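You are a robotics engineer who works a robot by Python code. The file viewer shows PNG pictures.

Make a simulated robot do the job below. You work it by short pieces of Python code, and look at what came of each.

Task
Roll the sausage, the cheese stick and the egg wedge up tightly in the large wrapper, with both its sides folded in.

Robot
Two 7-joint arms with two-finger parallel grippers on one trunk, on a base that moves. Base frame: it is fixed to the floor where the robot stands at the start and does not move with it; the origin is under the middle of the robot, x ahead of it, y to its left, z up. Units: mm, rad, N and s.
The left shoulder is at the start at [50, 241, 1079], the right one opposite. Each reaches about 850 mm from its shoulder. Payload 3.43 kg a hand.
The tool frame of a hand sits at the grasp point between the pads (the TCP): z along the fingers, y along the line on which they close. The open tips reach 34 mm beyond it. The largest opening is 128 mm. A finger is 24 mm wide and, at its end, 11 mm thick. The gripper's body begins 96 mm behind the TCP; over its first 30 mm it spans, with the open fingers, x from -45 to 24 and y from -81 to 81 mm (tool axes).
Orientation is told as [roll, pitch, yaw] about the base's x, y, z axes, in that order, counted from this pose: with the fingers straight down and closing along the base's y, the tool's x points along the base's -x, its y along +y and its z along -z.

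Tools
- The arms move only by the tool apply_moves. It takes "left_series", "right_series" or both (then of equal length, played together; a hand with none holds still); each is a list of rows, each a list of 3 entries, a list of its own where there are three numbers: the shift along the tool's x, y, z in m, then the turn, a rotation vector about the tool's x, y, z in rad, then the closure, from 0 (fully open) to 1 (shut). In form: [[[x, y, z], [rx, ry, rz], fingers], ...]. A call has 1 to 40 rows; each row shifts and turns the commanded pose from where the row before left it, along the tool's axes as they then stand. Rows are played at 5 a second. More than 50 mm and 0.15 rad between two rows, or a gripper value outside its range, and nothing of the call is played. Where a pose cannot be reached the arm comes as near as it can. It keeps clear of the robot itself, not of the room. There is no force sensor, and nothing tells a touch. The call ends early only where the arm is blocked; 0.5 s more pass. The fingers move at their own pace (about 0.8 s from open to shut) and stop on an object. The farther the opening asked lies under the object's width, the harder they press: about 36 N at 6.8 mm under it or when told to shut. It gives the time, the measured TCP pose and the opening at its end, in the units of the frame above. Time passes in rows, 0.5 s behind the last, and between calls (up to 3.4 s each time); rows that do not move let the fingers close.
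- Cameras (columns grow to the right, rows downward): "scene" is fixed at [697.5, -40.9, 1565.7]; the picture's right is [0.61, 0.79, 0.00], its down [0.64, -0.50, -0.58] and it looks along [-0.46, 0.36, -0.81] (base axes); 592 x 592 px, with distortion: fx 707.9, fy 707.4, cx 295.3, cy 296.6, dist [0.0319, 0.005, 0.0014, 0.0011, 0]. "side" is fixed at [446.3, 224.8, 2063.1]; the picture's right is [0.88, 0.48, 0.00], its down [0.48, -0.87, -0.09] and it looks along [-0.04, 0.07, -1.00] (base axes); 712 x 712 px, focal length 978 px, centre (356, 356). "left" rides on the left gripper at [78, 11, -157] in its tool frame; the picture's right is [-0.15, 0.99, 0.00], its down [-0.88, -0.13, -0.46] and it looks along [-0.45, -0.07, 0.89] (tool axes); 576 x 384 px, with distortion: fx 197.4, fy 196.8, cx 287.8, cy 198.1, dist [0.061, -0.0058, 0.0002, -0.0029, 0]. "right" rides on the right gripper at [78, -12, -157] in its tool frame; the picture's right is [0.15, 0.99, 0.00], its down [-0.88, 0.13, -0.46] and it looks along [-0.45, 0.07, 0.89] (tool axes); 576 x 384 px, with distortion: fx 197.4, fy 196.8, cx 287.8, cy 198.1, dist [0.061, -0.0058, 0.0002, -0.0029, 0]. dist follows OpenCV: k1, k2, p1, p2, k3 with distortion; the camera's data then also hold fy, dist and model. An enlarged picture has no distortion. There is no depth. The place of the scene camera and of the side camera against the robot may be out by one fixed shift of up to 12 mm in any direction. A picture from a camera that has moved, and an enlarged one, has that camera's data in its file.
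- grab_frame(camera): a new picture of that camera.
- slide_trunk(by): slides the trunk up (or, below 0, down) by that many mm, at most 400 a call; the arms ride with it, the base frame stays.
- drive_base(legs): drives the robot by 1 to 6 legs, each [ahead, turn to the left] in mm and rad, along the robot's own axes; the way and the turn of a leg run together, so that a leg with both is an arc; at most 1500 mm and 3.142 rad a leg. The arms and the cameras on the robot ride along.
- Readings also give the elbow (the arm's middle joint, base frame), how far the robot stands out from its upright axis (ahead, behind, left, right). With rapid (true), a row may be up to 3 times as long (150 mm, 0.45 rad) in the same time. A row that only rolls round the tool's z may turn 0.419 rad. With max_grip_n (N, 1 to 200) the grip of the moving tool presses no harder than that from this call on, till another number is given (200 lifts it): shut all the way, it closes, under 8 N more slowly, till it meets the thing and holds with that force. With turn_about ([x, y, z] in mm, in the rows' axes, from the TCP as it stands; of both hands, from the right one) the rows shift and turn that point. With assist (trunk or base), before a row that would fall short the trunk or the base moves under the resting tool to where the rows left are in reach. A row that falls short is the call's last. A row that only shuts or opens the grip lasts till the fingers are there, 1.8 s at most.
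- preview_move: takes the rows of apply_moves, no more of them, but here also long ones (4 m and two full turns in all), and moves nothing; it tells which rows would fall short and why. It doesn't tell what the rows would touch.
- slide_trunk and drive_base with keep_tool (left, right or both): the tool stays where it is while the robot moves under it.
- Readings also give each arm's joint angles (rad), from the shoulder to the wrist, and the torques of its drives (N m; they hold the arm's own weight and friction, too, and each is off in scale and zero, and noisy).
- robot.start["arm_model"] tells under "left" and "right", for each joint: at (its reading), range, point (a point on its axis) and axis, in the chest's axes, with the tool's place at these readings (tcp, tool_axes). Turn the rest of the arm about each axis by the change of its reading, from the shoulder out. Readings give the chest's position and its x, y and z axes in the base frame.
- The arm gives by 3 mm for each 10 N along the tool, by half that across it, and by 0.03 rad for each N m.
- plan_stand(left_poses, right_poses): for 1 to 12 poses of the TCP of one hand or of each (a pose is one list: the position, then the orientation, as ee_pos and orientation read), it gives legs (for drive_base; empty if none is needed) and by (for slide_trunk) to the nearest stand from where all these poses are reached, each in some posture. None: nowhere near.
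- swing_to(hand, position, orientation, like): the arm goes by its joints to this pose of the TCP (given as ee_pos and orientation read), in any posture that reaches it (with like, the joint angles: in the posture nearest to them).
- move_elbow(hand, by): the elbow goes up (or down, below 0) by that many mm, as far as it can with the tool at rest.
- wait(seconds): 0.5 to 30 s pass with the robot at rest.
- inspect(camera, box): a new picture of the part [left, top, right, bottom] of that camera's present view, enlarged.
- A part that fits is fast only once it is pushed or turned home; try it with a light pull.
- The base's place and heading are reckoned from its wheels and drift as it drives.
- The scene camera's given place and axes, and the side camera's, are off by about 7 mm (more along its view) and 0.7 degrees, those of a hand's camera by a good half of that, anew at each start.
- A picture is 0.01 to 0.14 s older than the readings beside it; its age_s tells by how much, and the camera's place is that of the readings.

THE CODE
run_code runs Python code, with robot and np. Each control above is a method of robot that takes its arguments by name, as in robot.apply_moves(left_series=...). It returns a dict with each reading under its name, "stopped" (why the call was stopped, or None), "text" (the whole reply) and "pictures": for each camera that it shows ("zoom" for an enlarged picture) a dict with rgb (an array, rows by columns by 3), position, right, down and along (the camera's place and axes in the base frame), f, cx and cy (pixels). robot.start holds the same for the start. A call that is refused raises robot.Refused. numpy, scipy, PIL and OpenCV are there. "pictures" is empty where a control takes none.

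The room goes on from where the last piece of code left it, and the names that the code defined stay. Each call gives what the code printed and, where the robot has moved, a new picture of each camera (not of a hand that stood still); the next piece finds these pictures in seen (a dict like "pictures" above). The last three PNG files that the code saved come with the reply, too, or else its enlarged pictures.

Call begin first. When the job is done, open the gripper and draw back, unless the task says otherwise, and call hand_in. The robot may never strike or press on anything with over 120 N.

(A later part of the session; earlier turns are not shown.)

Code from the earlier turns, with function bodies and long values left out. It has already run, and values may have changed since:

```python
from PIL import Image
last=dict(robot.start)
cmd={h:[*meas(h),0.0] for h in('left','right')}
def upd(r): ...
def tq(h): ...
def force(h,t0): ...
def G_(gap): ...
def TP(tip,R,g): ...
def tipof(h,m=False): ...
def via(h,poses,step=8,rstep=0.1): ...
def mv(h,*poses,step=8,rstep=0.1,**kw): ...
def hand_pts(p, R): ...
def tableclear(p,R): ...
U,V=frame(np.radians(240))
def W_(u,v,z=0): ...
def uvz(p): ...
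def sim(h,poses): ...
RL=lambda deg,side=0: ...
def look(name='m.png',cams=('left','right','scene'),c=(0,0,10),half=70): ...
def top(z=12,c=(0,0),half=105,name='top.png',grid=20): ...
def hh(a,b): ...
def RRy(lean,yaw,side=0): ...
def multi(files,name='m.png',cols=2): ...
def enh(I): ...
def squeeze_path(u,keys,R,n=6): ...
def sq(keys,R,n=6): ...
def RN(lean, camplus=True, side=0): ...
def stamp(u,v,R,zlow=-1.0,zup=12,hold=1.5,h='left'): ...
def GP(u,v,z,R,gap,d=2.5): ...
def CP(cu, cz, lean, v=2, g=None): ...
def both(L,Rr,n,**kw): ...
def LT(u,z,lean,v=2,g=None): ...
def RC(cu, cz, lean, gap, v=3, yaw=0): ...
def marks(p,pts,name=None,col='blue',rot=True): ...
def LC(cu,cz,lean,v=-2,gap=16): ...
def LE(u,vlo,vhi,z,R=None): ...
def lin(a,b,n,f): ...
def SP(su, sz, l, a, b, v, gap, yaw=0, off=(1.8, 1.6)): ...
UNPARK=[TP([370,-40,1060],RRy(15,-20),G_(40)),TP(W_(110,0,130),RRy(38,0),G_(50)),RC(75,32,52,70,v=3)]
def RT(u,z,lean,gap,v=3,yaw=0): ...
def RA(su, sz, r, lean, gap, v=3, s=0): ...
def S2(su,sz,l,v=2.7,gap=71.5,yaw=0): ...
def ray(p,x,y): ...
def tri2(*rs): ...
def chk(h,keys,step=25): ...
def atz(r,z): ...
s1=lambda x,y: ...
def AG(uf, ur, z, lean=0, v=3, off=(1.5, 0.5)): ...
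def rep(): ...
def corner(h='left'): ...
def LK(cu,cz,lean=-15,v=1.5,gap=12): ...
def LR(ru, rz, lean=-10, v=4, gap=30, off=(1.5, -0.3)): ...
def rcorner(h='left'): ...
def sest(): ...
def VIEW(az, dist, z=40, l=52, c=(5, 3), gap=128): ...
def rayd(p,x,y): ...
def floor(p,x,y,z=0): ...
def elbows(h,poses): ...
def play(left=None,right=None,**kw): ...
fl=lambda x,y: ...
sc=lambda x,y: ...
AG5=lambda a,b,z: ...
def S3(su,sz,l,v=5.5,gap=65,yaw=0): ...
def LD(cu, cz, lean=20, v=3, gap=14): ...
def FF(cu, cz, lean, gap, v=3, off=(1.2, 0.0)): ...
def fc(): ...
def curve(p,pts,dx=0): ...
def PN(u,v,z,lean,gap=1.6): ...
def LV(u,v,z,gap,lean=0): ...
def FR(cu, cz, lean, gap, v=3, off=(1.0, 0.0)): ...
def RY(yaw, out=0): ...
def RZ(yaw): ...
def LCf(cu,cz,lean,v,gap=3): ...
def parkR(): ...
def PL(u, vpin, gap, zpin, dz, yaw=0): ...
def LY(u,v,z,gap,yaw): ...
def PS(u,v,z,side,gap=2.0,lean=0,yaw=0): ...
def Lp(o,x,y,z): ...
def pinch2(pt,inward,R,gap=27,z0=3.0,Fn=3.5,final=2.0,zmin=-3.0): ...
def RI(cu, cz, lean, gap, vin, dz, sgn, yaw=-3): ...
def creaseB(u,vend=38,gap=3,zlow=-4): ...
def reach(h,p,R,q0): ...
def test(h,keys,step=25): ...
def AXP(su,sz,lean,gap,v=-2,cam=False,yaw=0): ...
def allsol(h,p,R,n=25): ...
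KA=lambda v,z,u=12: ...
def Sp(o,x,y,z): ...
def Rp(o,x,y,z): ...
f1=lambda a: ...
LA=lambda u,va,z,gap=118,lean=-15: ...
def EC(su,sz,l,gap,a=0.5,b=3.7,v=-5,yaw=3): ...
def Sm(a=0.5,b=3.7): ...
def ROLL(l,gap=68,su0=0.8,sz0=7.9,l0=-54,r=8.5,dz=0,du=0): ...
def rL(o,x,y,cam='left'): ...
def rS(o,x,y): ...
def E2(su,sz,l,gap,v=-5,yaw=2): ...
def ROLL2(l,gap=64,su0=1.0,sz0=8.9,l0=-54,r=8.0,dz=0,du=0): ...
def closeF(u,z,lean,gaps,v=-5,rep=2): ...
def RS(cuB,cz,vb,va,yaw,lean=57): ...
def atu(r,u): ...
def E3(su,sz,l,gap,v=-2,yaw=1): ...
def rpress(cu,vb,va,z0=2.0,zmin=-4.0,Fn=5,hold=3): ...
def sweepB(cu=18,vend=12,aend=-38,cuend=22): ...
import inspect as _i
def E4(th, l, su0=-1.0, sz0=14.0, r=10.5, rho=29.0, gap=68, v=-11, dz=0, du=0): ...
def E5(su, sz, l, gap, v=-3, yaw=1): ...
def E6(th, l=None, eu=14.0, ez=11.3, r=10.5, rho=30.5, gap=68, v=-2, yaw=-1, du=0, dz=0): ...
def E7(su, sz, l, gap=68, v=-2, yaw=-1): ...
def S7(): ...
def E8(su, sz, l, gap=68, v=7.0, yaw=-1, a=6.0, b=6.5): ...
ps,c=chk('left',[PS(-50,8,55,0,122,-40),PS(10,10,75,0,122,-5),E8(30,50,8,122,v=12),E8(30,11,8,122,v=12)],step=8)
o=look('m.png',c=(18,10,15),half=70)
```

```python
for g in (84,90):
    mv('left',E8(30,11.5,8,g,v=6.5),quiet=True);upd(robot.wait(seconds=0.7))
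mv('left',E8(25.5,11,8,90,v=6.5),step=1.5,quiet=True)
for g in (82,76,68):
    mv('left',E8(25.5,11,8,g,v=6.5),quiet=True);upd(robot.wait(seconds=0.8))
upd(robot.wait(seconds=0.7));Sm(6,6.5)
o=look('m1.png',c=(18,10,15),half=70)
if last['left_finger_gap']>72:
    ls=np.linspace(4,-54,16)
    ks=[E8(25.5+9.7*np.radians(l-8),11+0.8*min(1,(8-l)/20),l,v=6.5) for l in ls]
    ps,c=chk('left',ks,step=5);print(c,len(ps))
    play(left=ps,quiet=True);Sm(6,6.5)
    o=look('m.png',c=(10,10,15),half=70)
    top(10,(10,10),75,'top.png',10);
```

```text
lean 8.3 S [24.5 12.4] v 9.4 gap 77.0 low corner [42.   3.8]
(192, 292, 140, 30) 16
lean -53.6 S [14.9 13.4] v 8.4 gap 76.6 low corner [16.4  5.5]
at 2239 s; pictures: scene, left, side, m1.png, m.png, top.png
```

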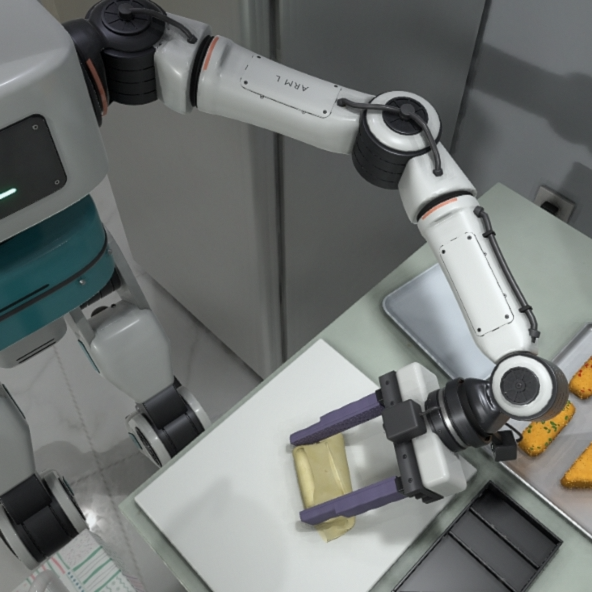

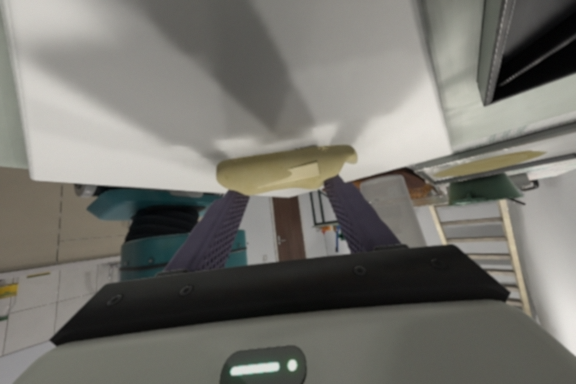

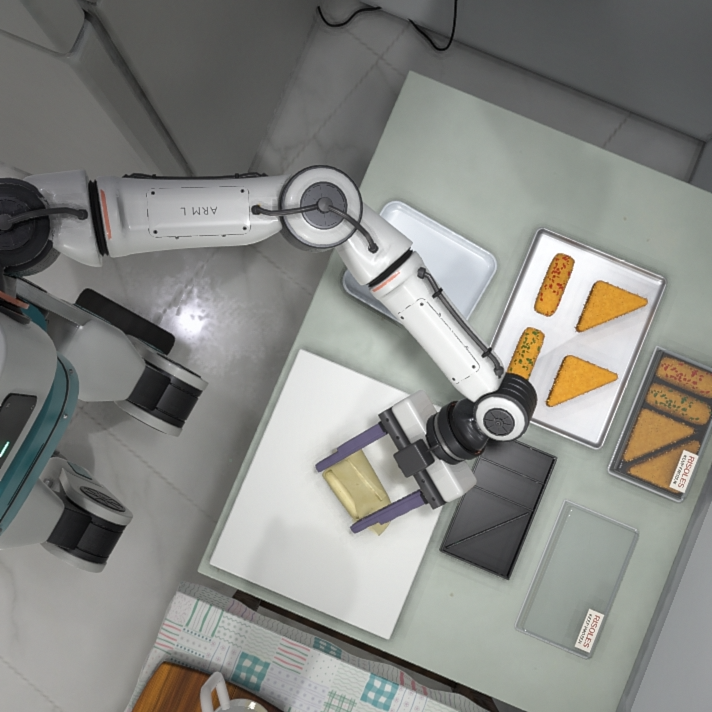

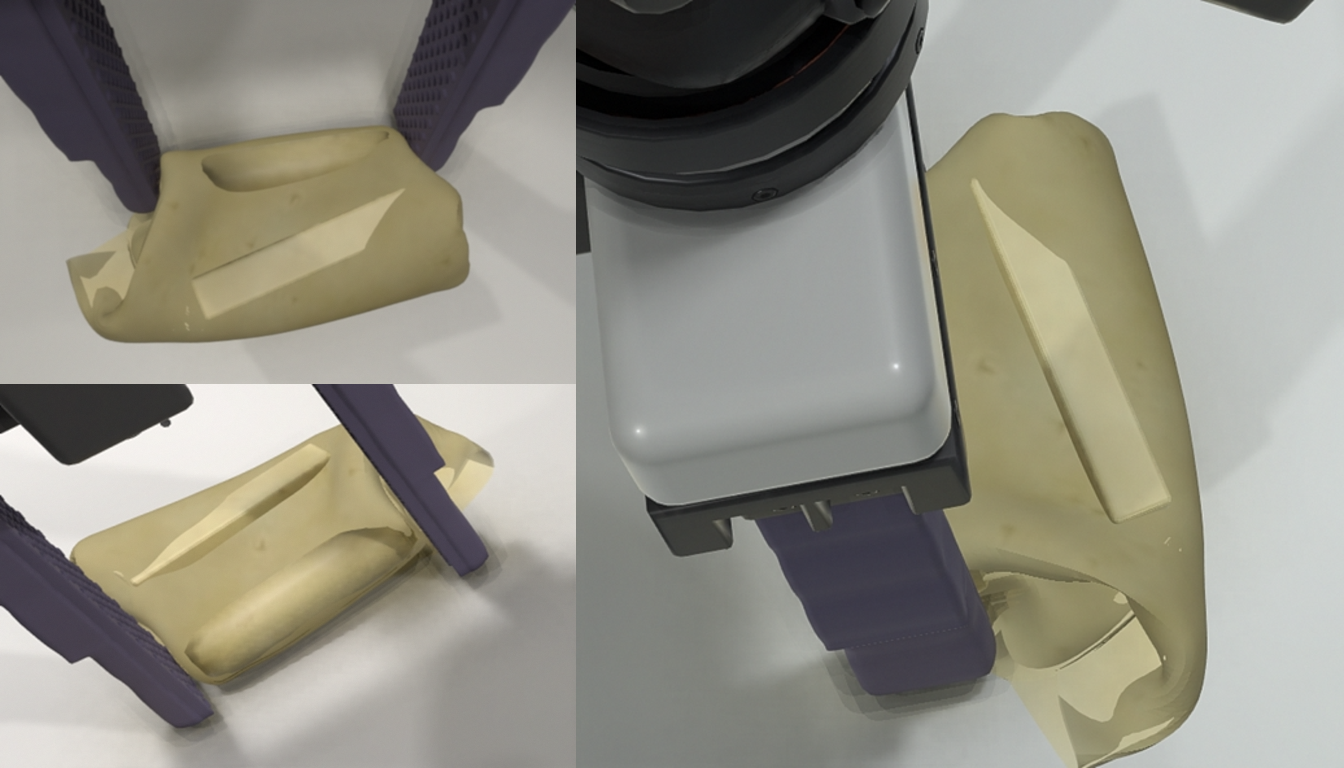

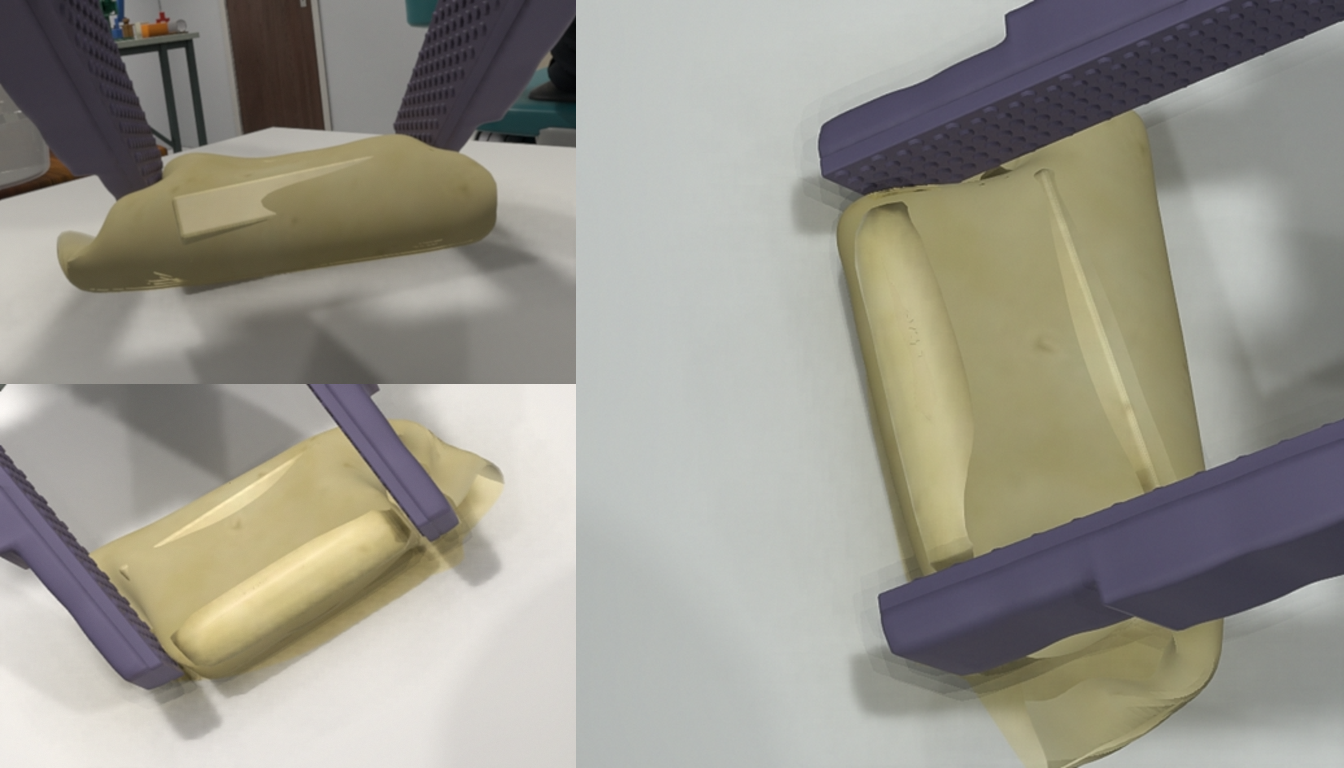

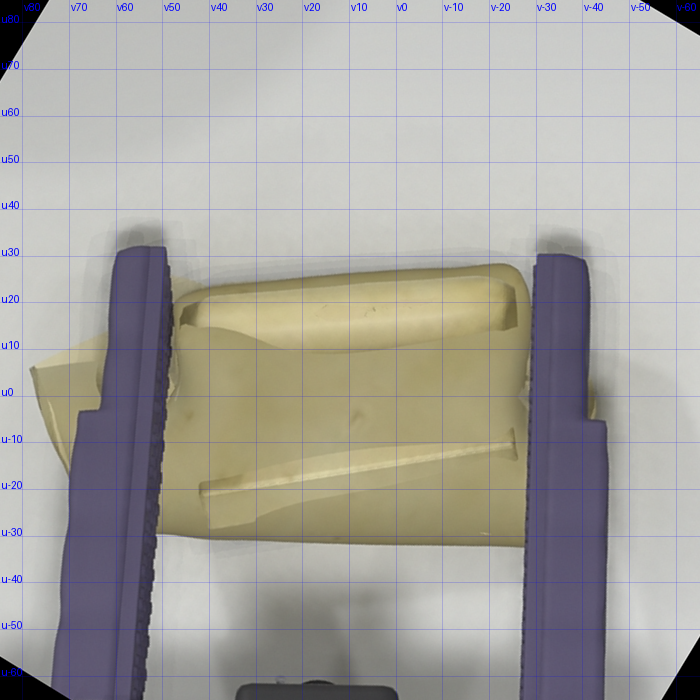

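```python
mv('left',E8(15,10,-54,68,v=6.5),step=1,quiet=True);Sm(6,6.5)
for g in (81,86,94):
    mv('left',E8(15,10.3,-54,g,v=6.5),quiet=True);upd(robot.wait(seconds=0.7))
mv('left',E8(17,16,-50,98,v=6.5),step=2,quiet=True)
ps,c=chk('left',[E8(19,20,-20,98,v=7,yaw=1),E8(19,20,8,98,v=7,yaw=2)],step=6);print(c)
play(left=ps,quiet=True)
o=look('m.png',c=(5,10,15),half=70)
for nm,(x,y) in {}.items(): pass
```

```text
lean -53.6 S [14.5 13.4] v 8.4 gap 76.6 low corner [16.1  5.4]
(184, 278, 133, 65)
at 2249 s; pictures: scene, left, side, m.png
```

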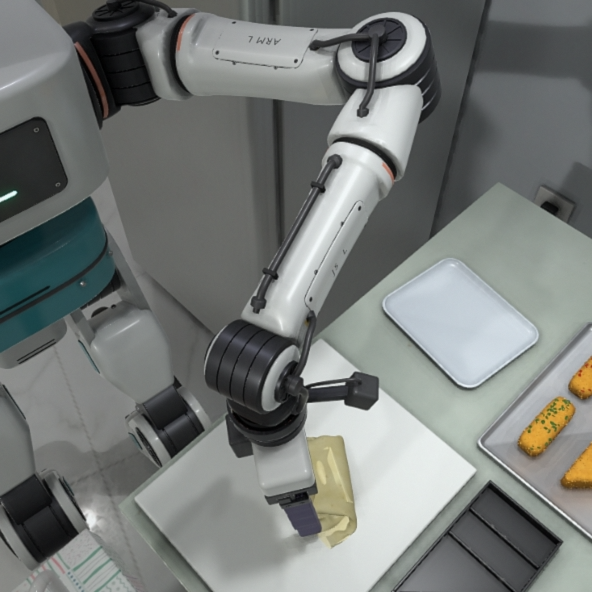

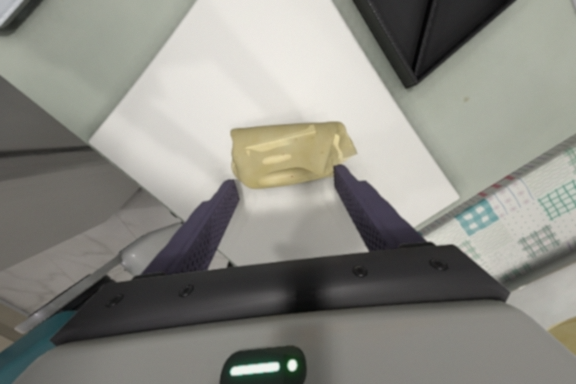

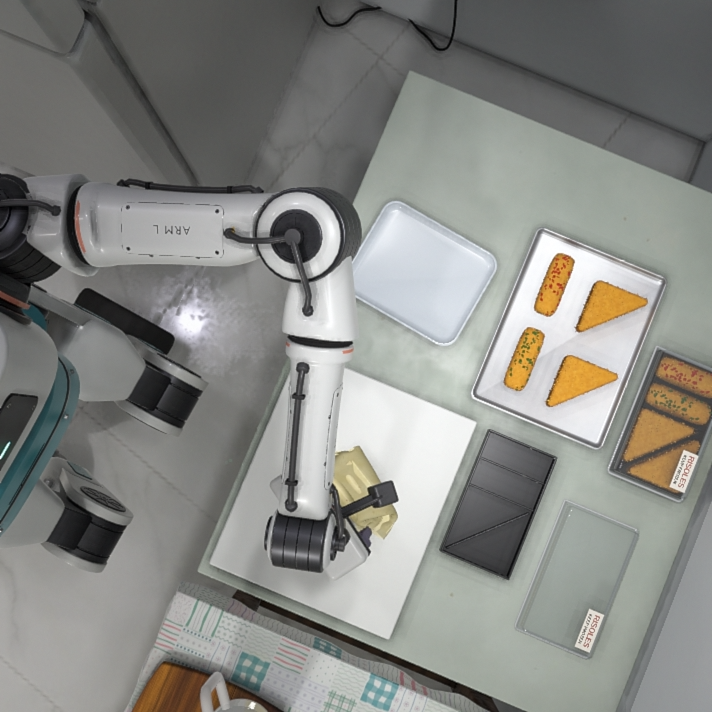

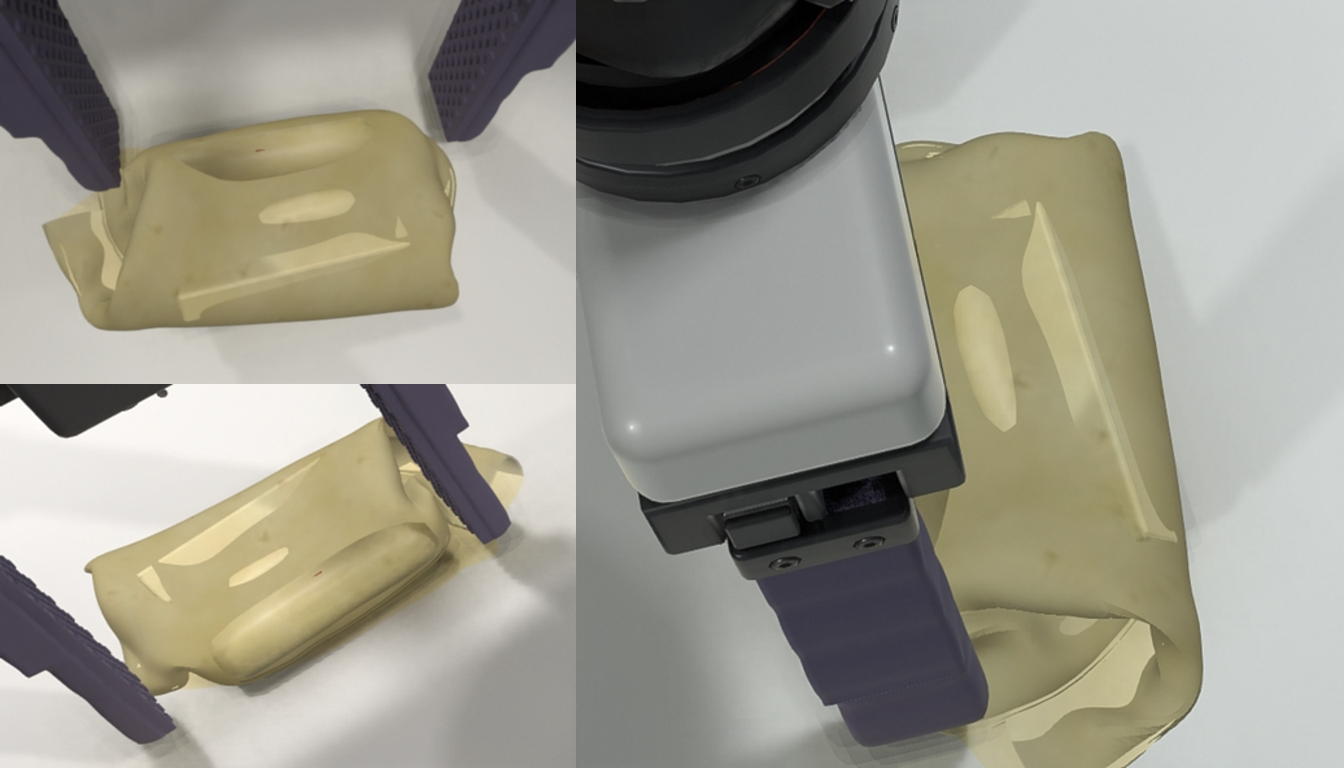

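```python
for nm,(x,y) in dict(sB=(183,163),sA=(368,124),sm1=(255,179),sm2=(260,130),front=(270,122),frontB=(160,146),frontA=(375,110),egg=(307,207),chB=(183,300),chA=(405,243),rear=(280,318)).items():
    print(nm,[atz(rL(o,x,y,'left'),z) for z in (10,18)])
print(tri2(rL(o,260,150,'left'),rL(o,317,574,'right')))
print(tri2(rL(o,307,207,'left'),rS(o,985,358)))
```

```text
sB [array([17.6, 41.3, 10. ]), array([15.9, 40.5, 18. ])]
sA [array([ 24.5, -18.2,  10. ]), array([ 22.5, -16.6,  18. ])]
sm1 [array([10.4, 19.4, 10. ]), array([ 9. , 19.5, 18. ])]
sm2 [array([25.8, 16.4, 10. ]), array([23.8, 16.6, 18. ])]
front [array([28.2, 12.9, 10. ]), array([26. , 13.3, 18. ])]
frontB [array([23.8, 48.2, 10. ]), array([21.8, 47.2, 18. ])]
frontA [array([ 28.8, -21.1,  10. ]), array([ 26.7, -19.5,  18. ])]
egg [array([ 0.3,  4.4, 10. ]), array([-0.7,  5. , 18. ])]
chB [array([-22.9,  43.7,  10. ]), array([-23. ,  42.8,  18. ])]
chA [array([-13.3, -23.8,  10. ]), array([-13.8, -22. ,  18. ])]
rear [array([-30.7,  16. ,  10. ]), array([-30.5,  16.2,  18. ])]
(array([17.5, 17.8, 18.5]), [0.7, 0.7])
(array([-0.2,  4.7, 14.2]), [0.0, 0.0])
at 2249 s; pictures: none, as the robot has not moved
```

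```python
mv('left',E8(17,10.3,8,98,v=8,yaw=3.5),step=2,quiet=True);Sm(6,6.5)
for g in (90,82,76,68):
    mv('left',E8(17,10.3,8,g,v=8,yaw=3.5),quiet=True);upd(robot.wait(seconds=0.8))
upd(robot.wait(seconds=0.7));Sm(6,6.5)
if last['left_finger_gap']>72:
    ls=np.linspace(4,-54,16)
    ks=[E8(17+9.7*np.radians(l-8),10.3-0.8*min(1,(8-l)/40),l,v=8,yaw=3.5-3.5*(8-l)/62) for l in ls]
    ps,c=chk('left',ks,step=5);print(c,len(ps))
    play(left=ps,quiet=True);Sm(6,6.5)
o=look('m.png',c=(0,10,15),half=70)
top(10,(0,10),75,'top.png',10);
```

```text
lean 8.4 S [17.9 10.2] v 12.9 gap 97.5 low corner [35.4  1.5]
lean 8.4 S [18.1 12. ] v 12.3 gap 77.7 low corner [35.5  3.3]
(197, 304, 142, 28) 16
lean -54.0 S [ 6.6 11.9] v 10.8 gap 76.9 low corner [8.2 3.9]
at 2264 s; pictures: scene, left, side, m.png, top.png
```

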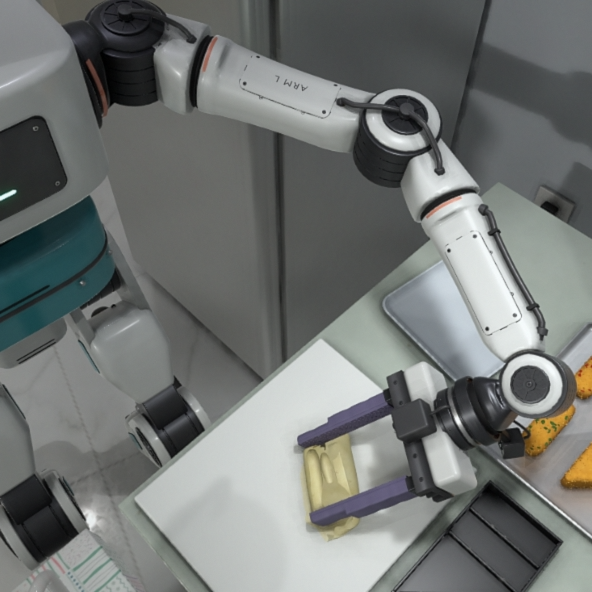

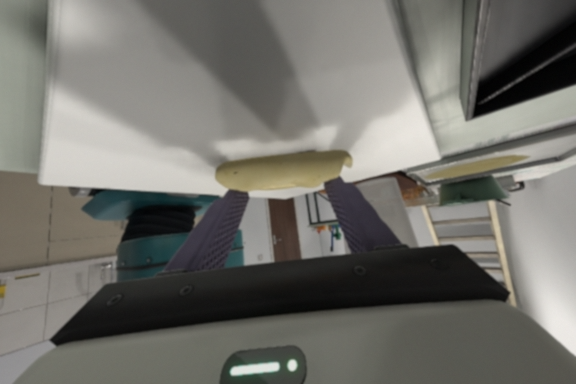

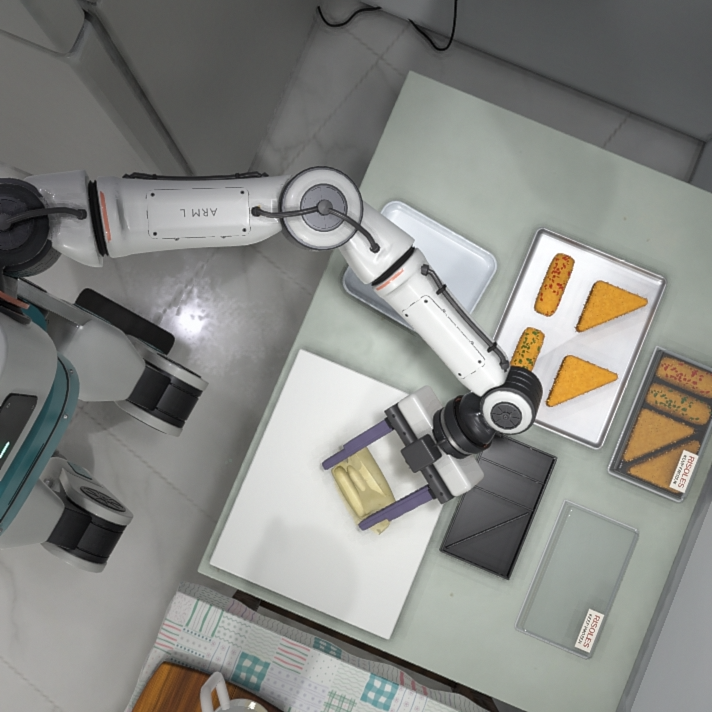

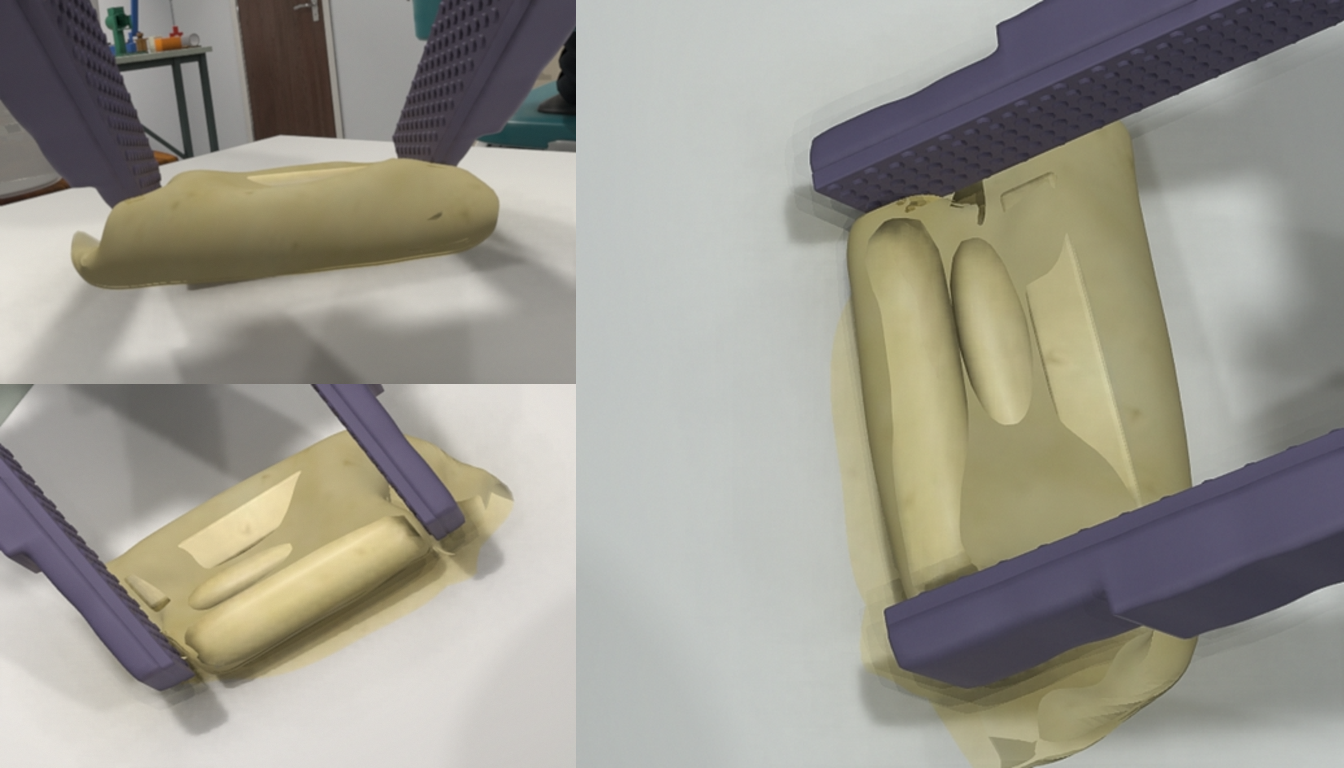

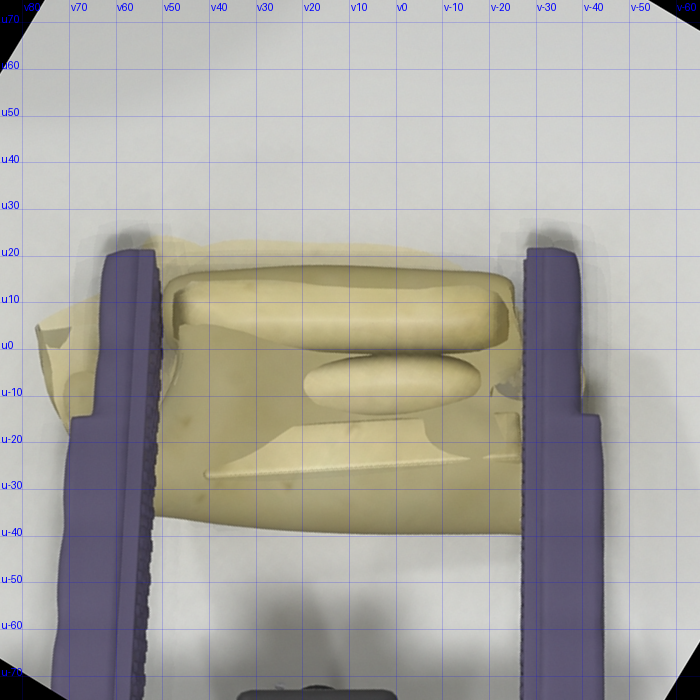

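```python
def RV(u,v,z,lean,gap,yaw=0): return TP(W_(u,v,z),RRy(lean,yaw),G_(gap))
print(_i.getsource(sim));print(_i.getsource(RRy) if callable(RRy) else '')
for keys in ([RC(90,40,53,10,v=15,yaw=-8),RV(50,18,45,25,10,-3),RV(32,18,30,0,10,0),RV(31,18,1,-3,10,0)],):
    ps,c=chk('right',UNPARK[:2]+keys,step=20);print(c,len(ps))
    print([round(hh(tuple(cmd['left']),p)) for p in ps[-12:]])
```

```text
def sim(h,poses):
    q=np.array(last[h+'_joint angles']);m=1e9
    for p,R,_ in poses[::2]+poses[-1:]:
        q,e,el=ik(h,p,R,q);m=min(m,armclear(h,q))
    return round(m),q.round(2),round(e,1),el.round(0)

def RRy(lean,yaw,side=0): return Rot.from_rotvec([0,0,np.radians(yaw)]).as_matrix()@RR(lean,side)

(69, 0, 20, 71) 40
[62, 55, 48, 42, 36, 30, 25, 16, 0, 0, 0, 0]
at 2264 s; pictures: none, as the robot has not moved
```

```python
for lean in (0,10,20,30):
    p=RV(31,12,1,lean,1,0)
    A_=hand_pts(*cmd['left'][:2]);B_=hand_pts(p[0],p[1])
    print(lean,round(hh(tuple(cmd['left']),p)),sim('right',via('right',UNPARK[:2]+[RC(90,40,53,10,v=15,yaw=-8),p],step=20)))
```

```text
0 0 (65, array([ 1.55, -0.29, -1.6 ,  0.91, -1.57,  1.53, -2.98]), 3.6, array([ 341., -134., 1072.]))
10 0 (59, array([ 1.59, -0.12, -1.67,  1.21, -1.56,  1.32, -2.86]), 0.0, array([ 355., -186., 1083.]))
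20 16 (53, array([ 1.58,  0.03, -1.69,  1.45, -1.68,  1.13, -2.73]), 0.0, array([ 360., -232., 1080.]))
30 18 (45, array([ 1.57,  0.15, -1.73,  1.64, -1.85,  0.95, -2.6 ]), 0.0, array([ 359., -270., 1074.]))
at 2264 s; pictures: none, as the robot has not moved
```

```python
def regrip(su,l0,l1,v=8.5,yaw=0,z=10.3):
    for g in (81,86,94):
        mv('left',(cmd['left'][0],cmd['left'][1],G_(g)),quiet=True);upd(robot.wait(seconds=0.7))
    mv('left',E8(su+1,16,l0,98,v=v,yaw=yaw),step=2,quiet=True)
    ps,c=chk('left',[E8(su+1,20,(l0+l1)/2,98,v=v,yaw=yaw),E8(su+1,20,l1,98,v=v,yaw=yaw)],step=6);print(c)
    assert c[1]>4
    play(left=ps,quiet=True)
def clamp8(su,l,v=8.5,yaw=0,z=10.3):
    mv('left',E8(su,z,l,98,v=v,yaw=yaw),step=2,quiet=True);Sm(6,6.5)
    for g in (90,82,76,68):
        mv('left',E8(su,z,l,g,v=v,yaw=yaw),quiet=True);upd(robot.wait(seconds=0.8))
    upd(robot.wait(seconds=0.7));Sm(6,6.5)
regrip(7,-54,8)
o=look('m1.png',c=(-5,10,15),half=70)
clamp8(6.5,8)
if last['left_finger_gap']>72:
    ls=np.linspace(4,-54,16)
    ks=[E8(6.5+9.0*np.radians(l-8),10.3-2.5*min(1,(8-l)/30),l,v=8.5,yaw=0) for l in ls]
    ps,c=chk('left',ks,step=5);print(c,len(ps))
    play(left=ps,quiet=True);Sm(6,6.5)
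o=look('m.png',c=(-5,10,15),half=70)
top(10,(-5,10),75,'top.png',10);
```

```text
(193, 287, 143, 53)
lean 8.2 S [ 4.6 12.2] v 11.6 gap 97.7 low corner [22.1  3.6]
lean 8.5 S [ 5.1 12.5] v 11.5 gap 77.7 low corner [22.5  3.8]
(206, 311, 153, 26) 16
lean -53.9 S [-2.7 11.1] v 11.1 gap 77.5 low corner [-1.1  3.1]
at 2288 s; pictures: scene, left, side, m1.png, m.png, top.png
```

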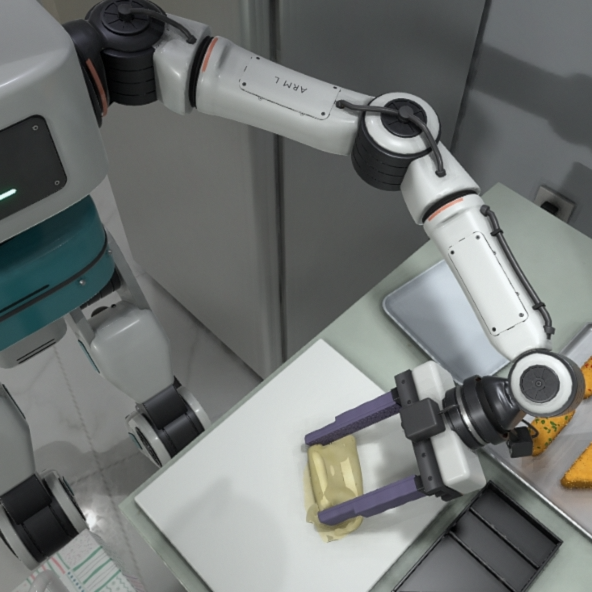

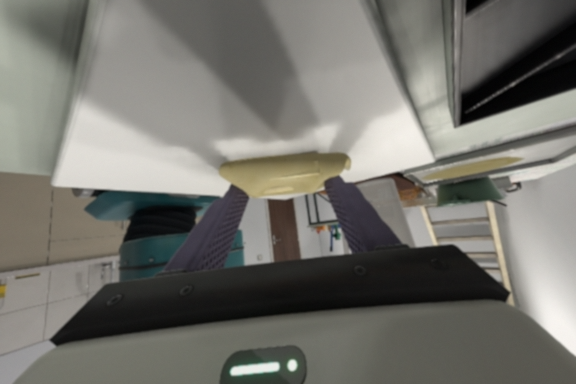

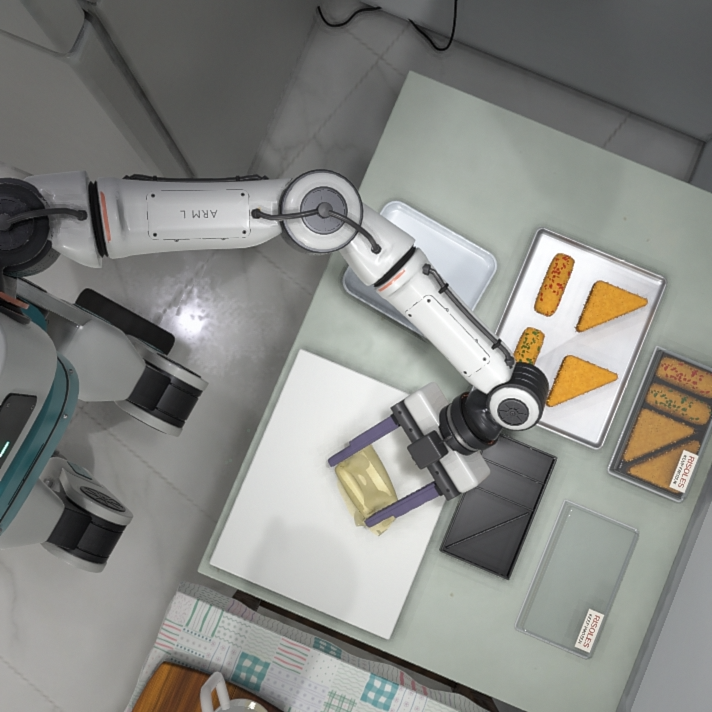

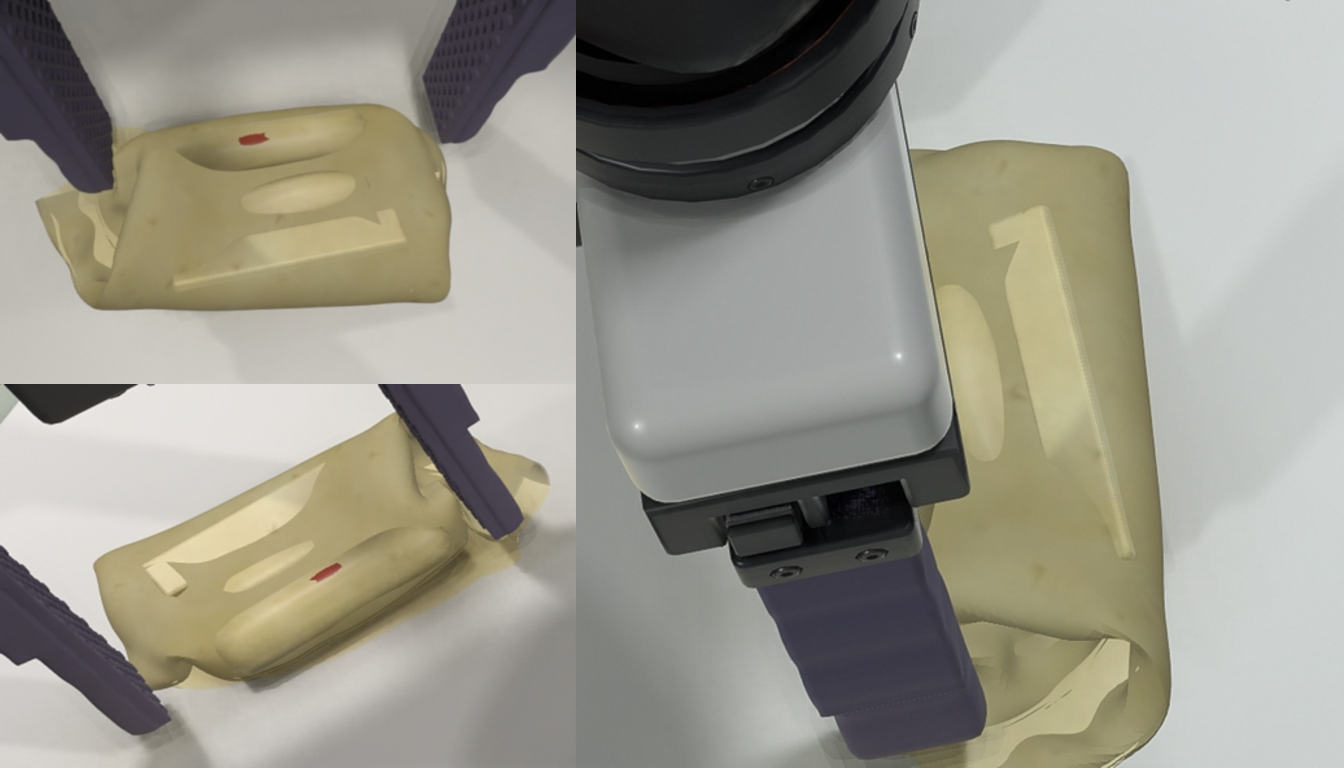

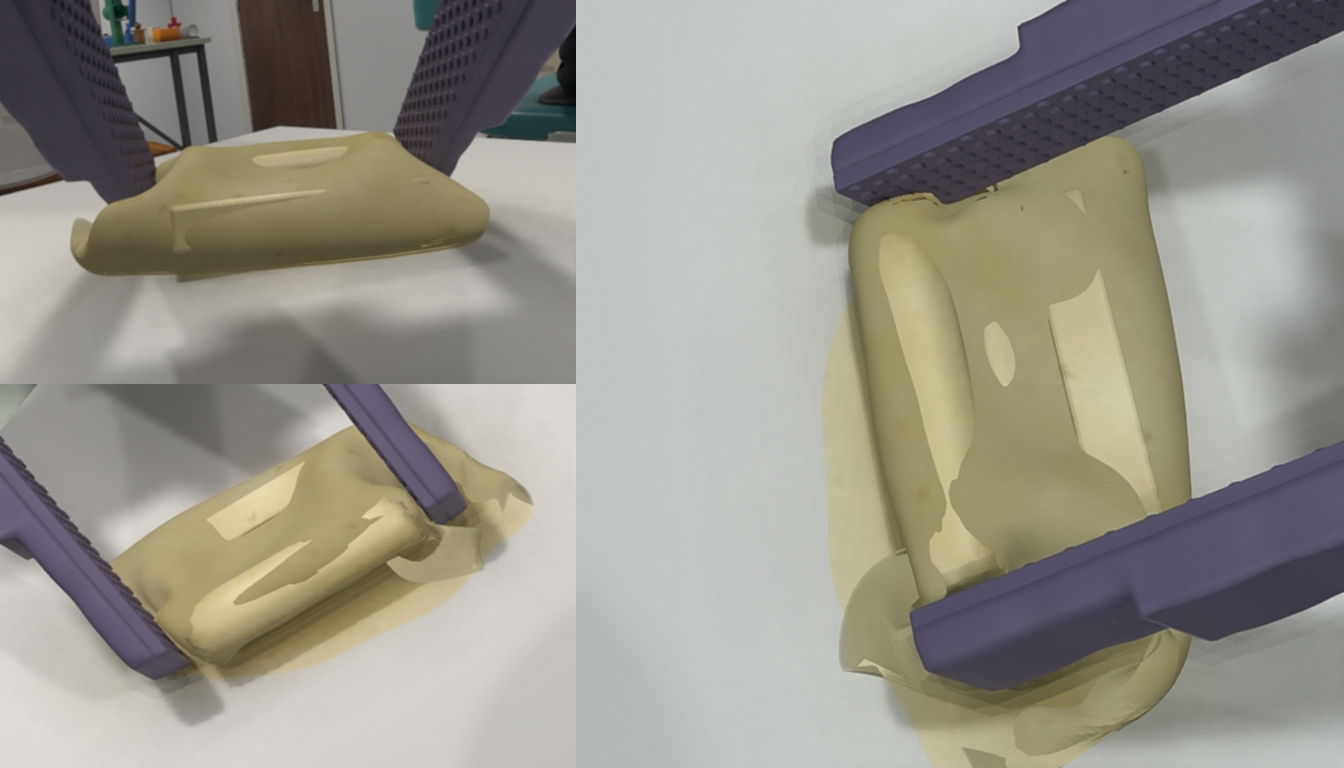

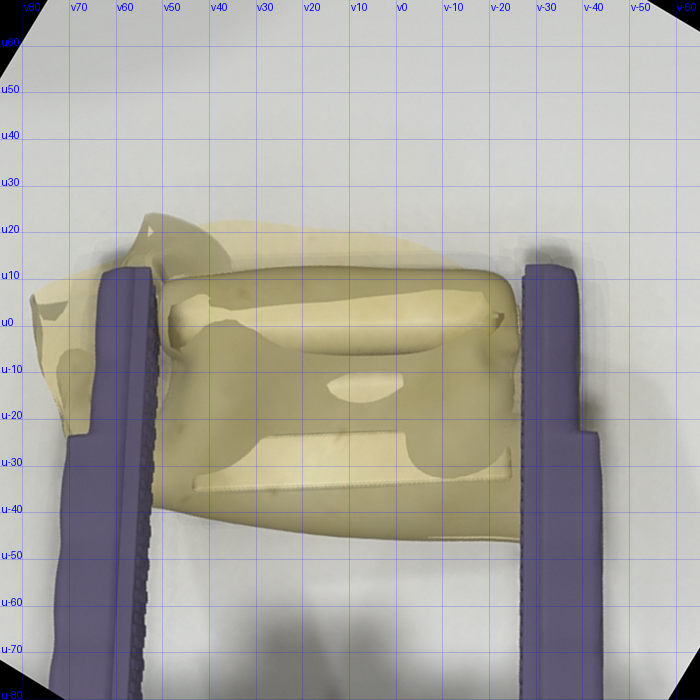

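```python
ps,c=chk('right',UNPARK[:2]+[RC(75,25,56,10,v=18,yaw=-6),RC(36,6,58,10,v=18,yaw=-1)],step=20);print(c)
assert c[0]>10 and c[1]>8 and c[2]>12 and c[3]>4
play(right=ps,quiet=True)
print(round(hh(tuple(cmd['left']),RC(18.5,1,58,10,v=18,yaw=-1))),round(tableclear(*RC(18.5,-2,58,10,v=18,yaw=-1)[:2])))
mv('right',RC(26,2,58,10,v=18,yaw=-1),RC(18.5,1.5,58,10,v=18,yaw=-1),step=2,quiet=True)
t0=tq('right');tl=tq('left')
mv('right',RC(18.5,-2.5,58,10,v=18,yaw=-1),step=1.2,quiet=True)
print((uvz(tipof('right',True))-uvz(tipof('right'))).round(1),force('right',t0).round(1));Sm(6,6.5)
o=look('m1.png',c=(0,12,12),half=60)
mv('right',RC(27,-2.5,58,10,v=18,yaw=-1),step=1.2,quiet=True)
print((uvz(tipof('right',True))-uvz(tipof('right'))).round(1),force('right',t0).round(1),force('left',tl).round(1));Sm(6,6.5)
o=look('m.png',c=(-5,10,15),half=70)
top(10,(-5,10),75,'top.png',10);
```

```text
(23, 16, 15, 19)
8 11
[0.1 0.4 5. ] [-0.6 -0.6 -2.2]
lean -53.7 S [-2.9 10.8] v 10.9 gap 77.5 low corner [-1.3  2.8]
[-0.9 -0.5  4. ] [-1.9 -2.4 -2.4] [ 0.6 -0.8  0. ]
lean -53.8 S [-2.5 11. ] v 10.5 gap 77.4 low corner [-0.9  3. ]
at 2300 s; pictures: scene, right, side, m1.png, m.png, top.png
```

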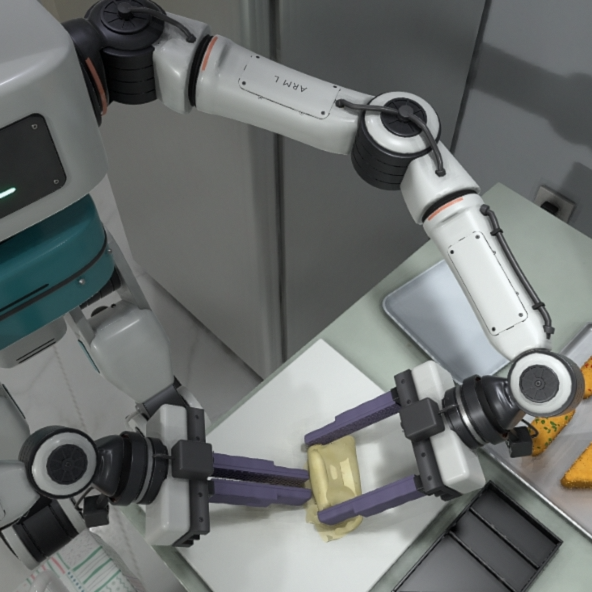

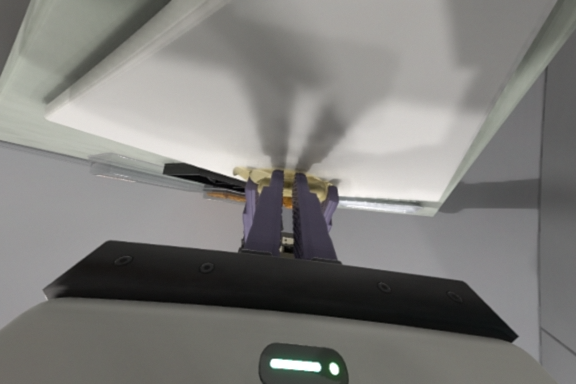

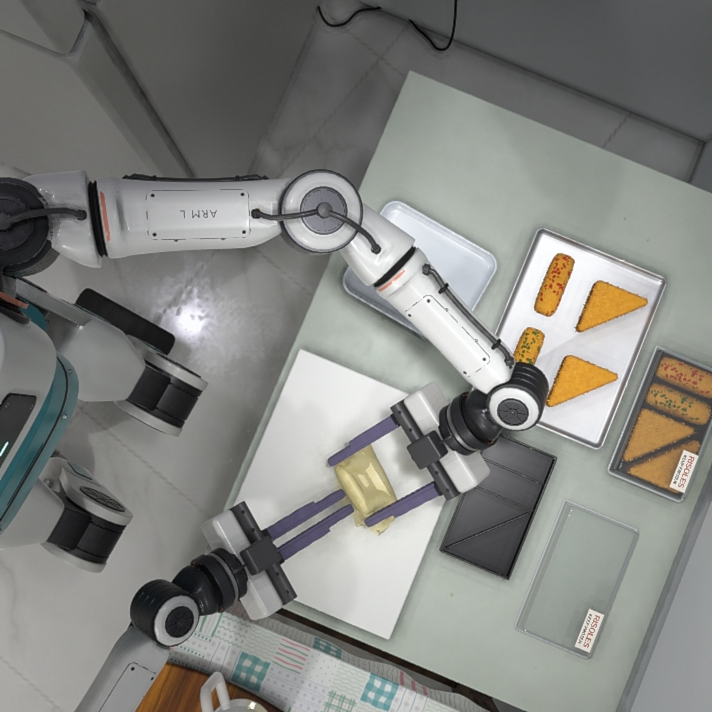

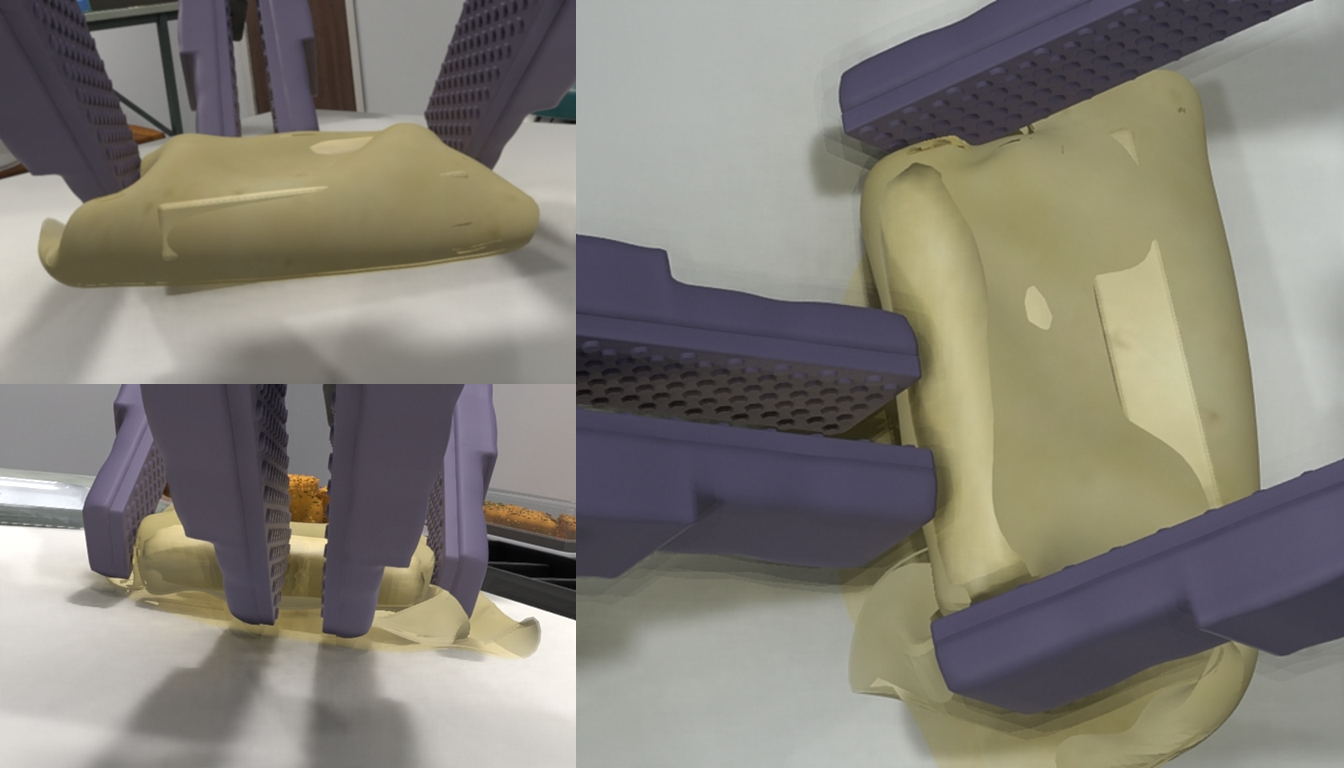

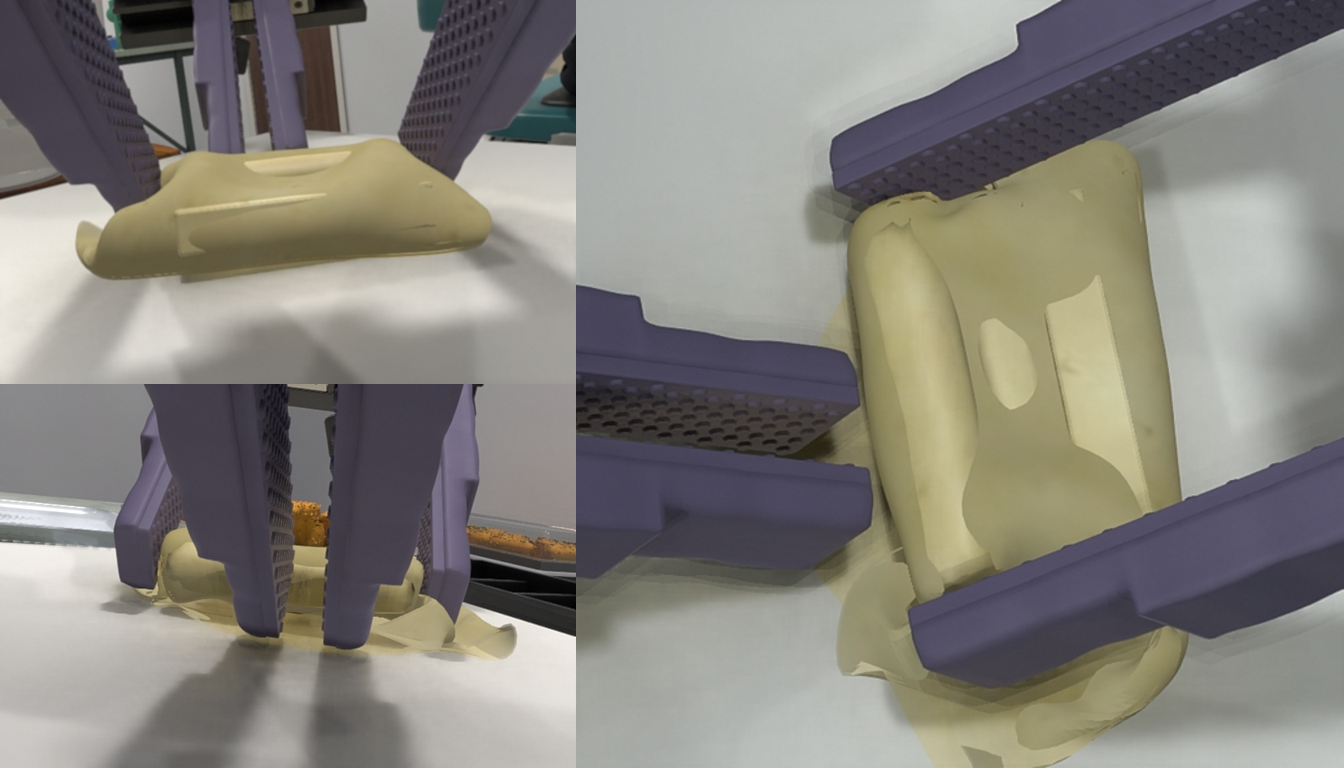

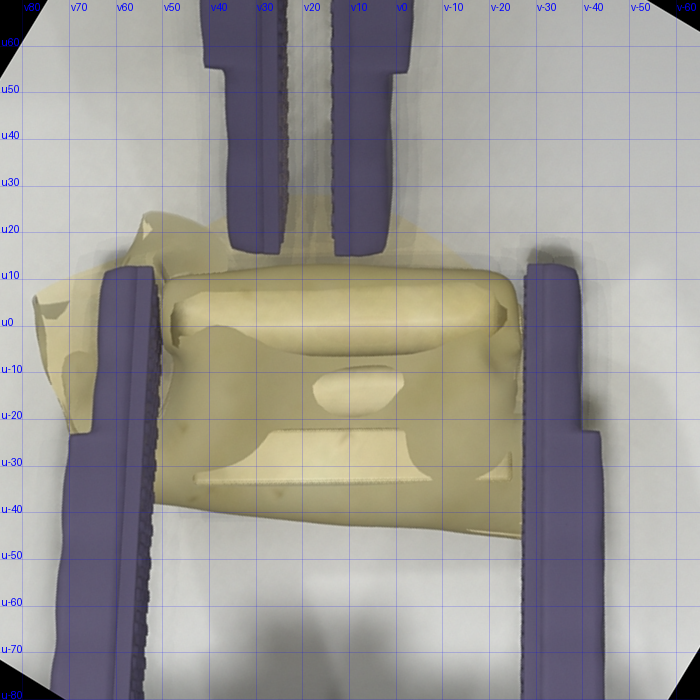

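```python
mv('left',E8(-3,13,-54,68,v=8.5,yaw=0),step=1,quiet=True);Sm(6,6.5)
mv('right',RC(32,-2.5,58,10,v=18,yaw=-1),step=1.0,quiet=True)
print((uvz(tipof('right',True))-uvz(tipof('right'))).round(1),force('right',t0).round(1));Sm(6,6.5)
o=look('m.png',c=(-5,10,15),half=70)
top(10,(-5,10),75,'top.png',10);
```

```text
lean -53.5 S [-3.7 14.5] v 10.6 gap 77.4 low corner [-2.1  6.5]
[-2.3  0.5  5.3] [-2.7 -3.6 -2.4]
lean -53.5 S [-3.8 14.6] v 10.6 gap 77.4 low corner [-2.3  6.6]
at 2303 s; pictures: scene, right, side, m.png, top.png
```

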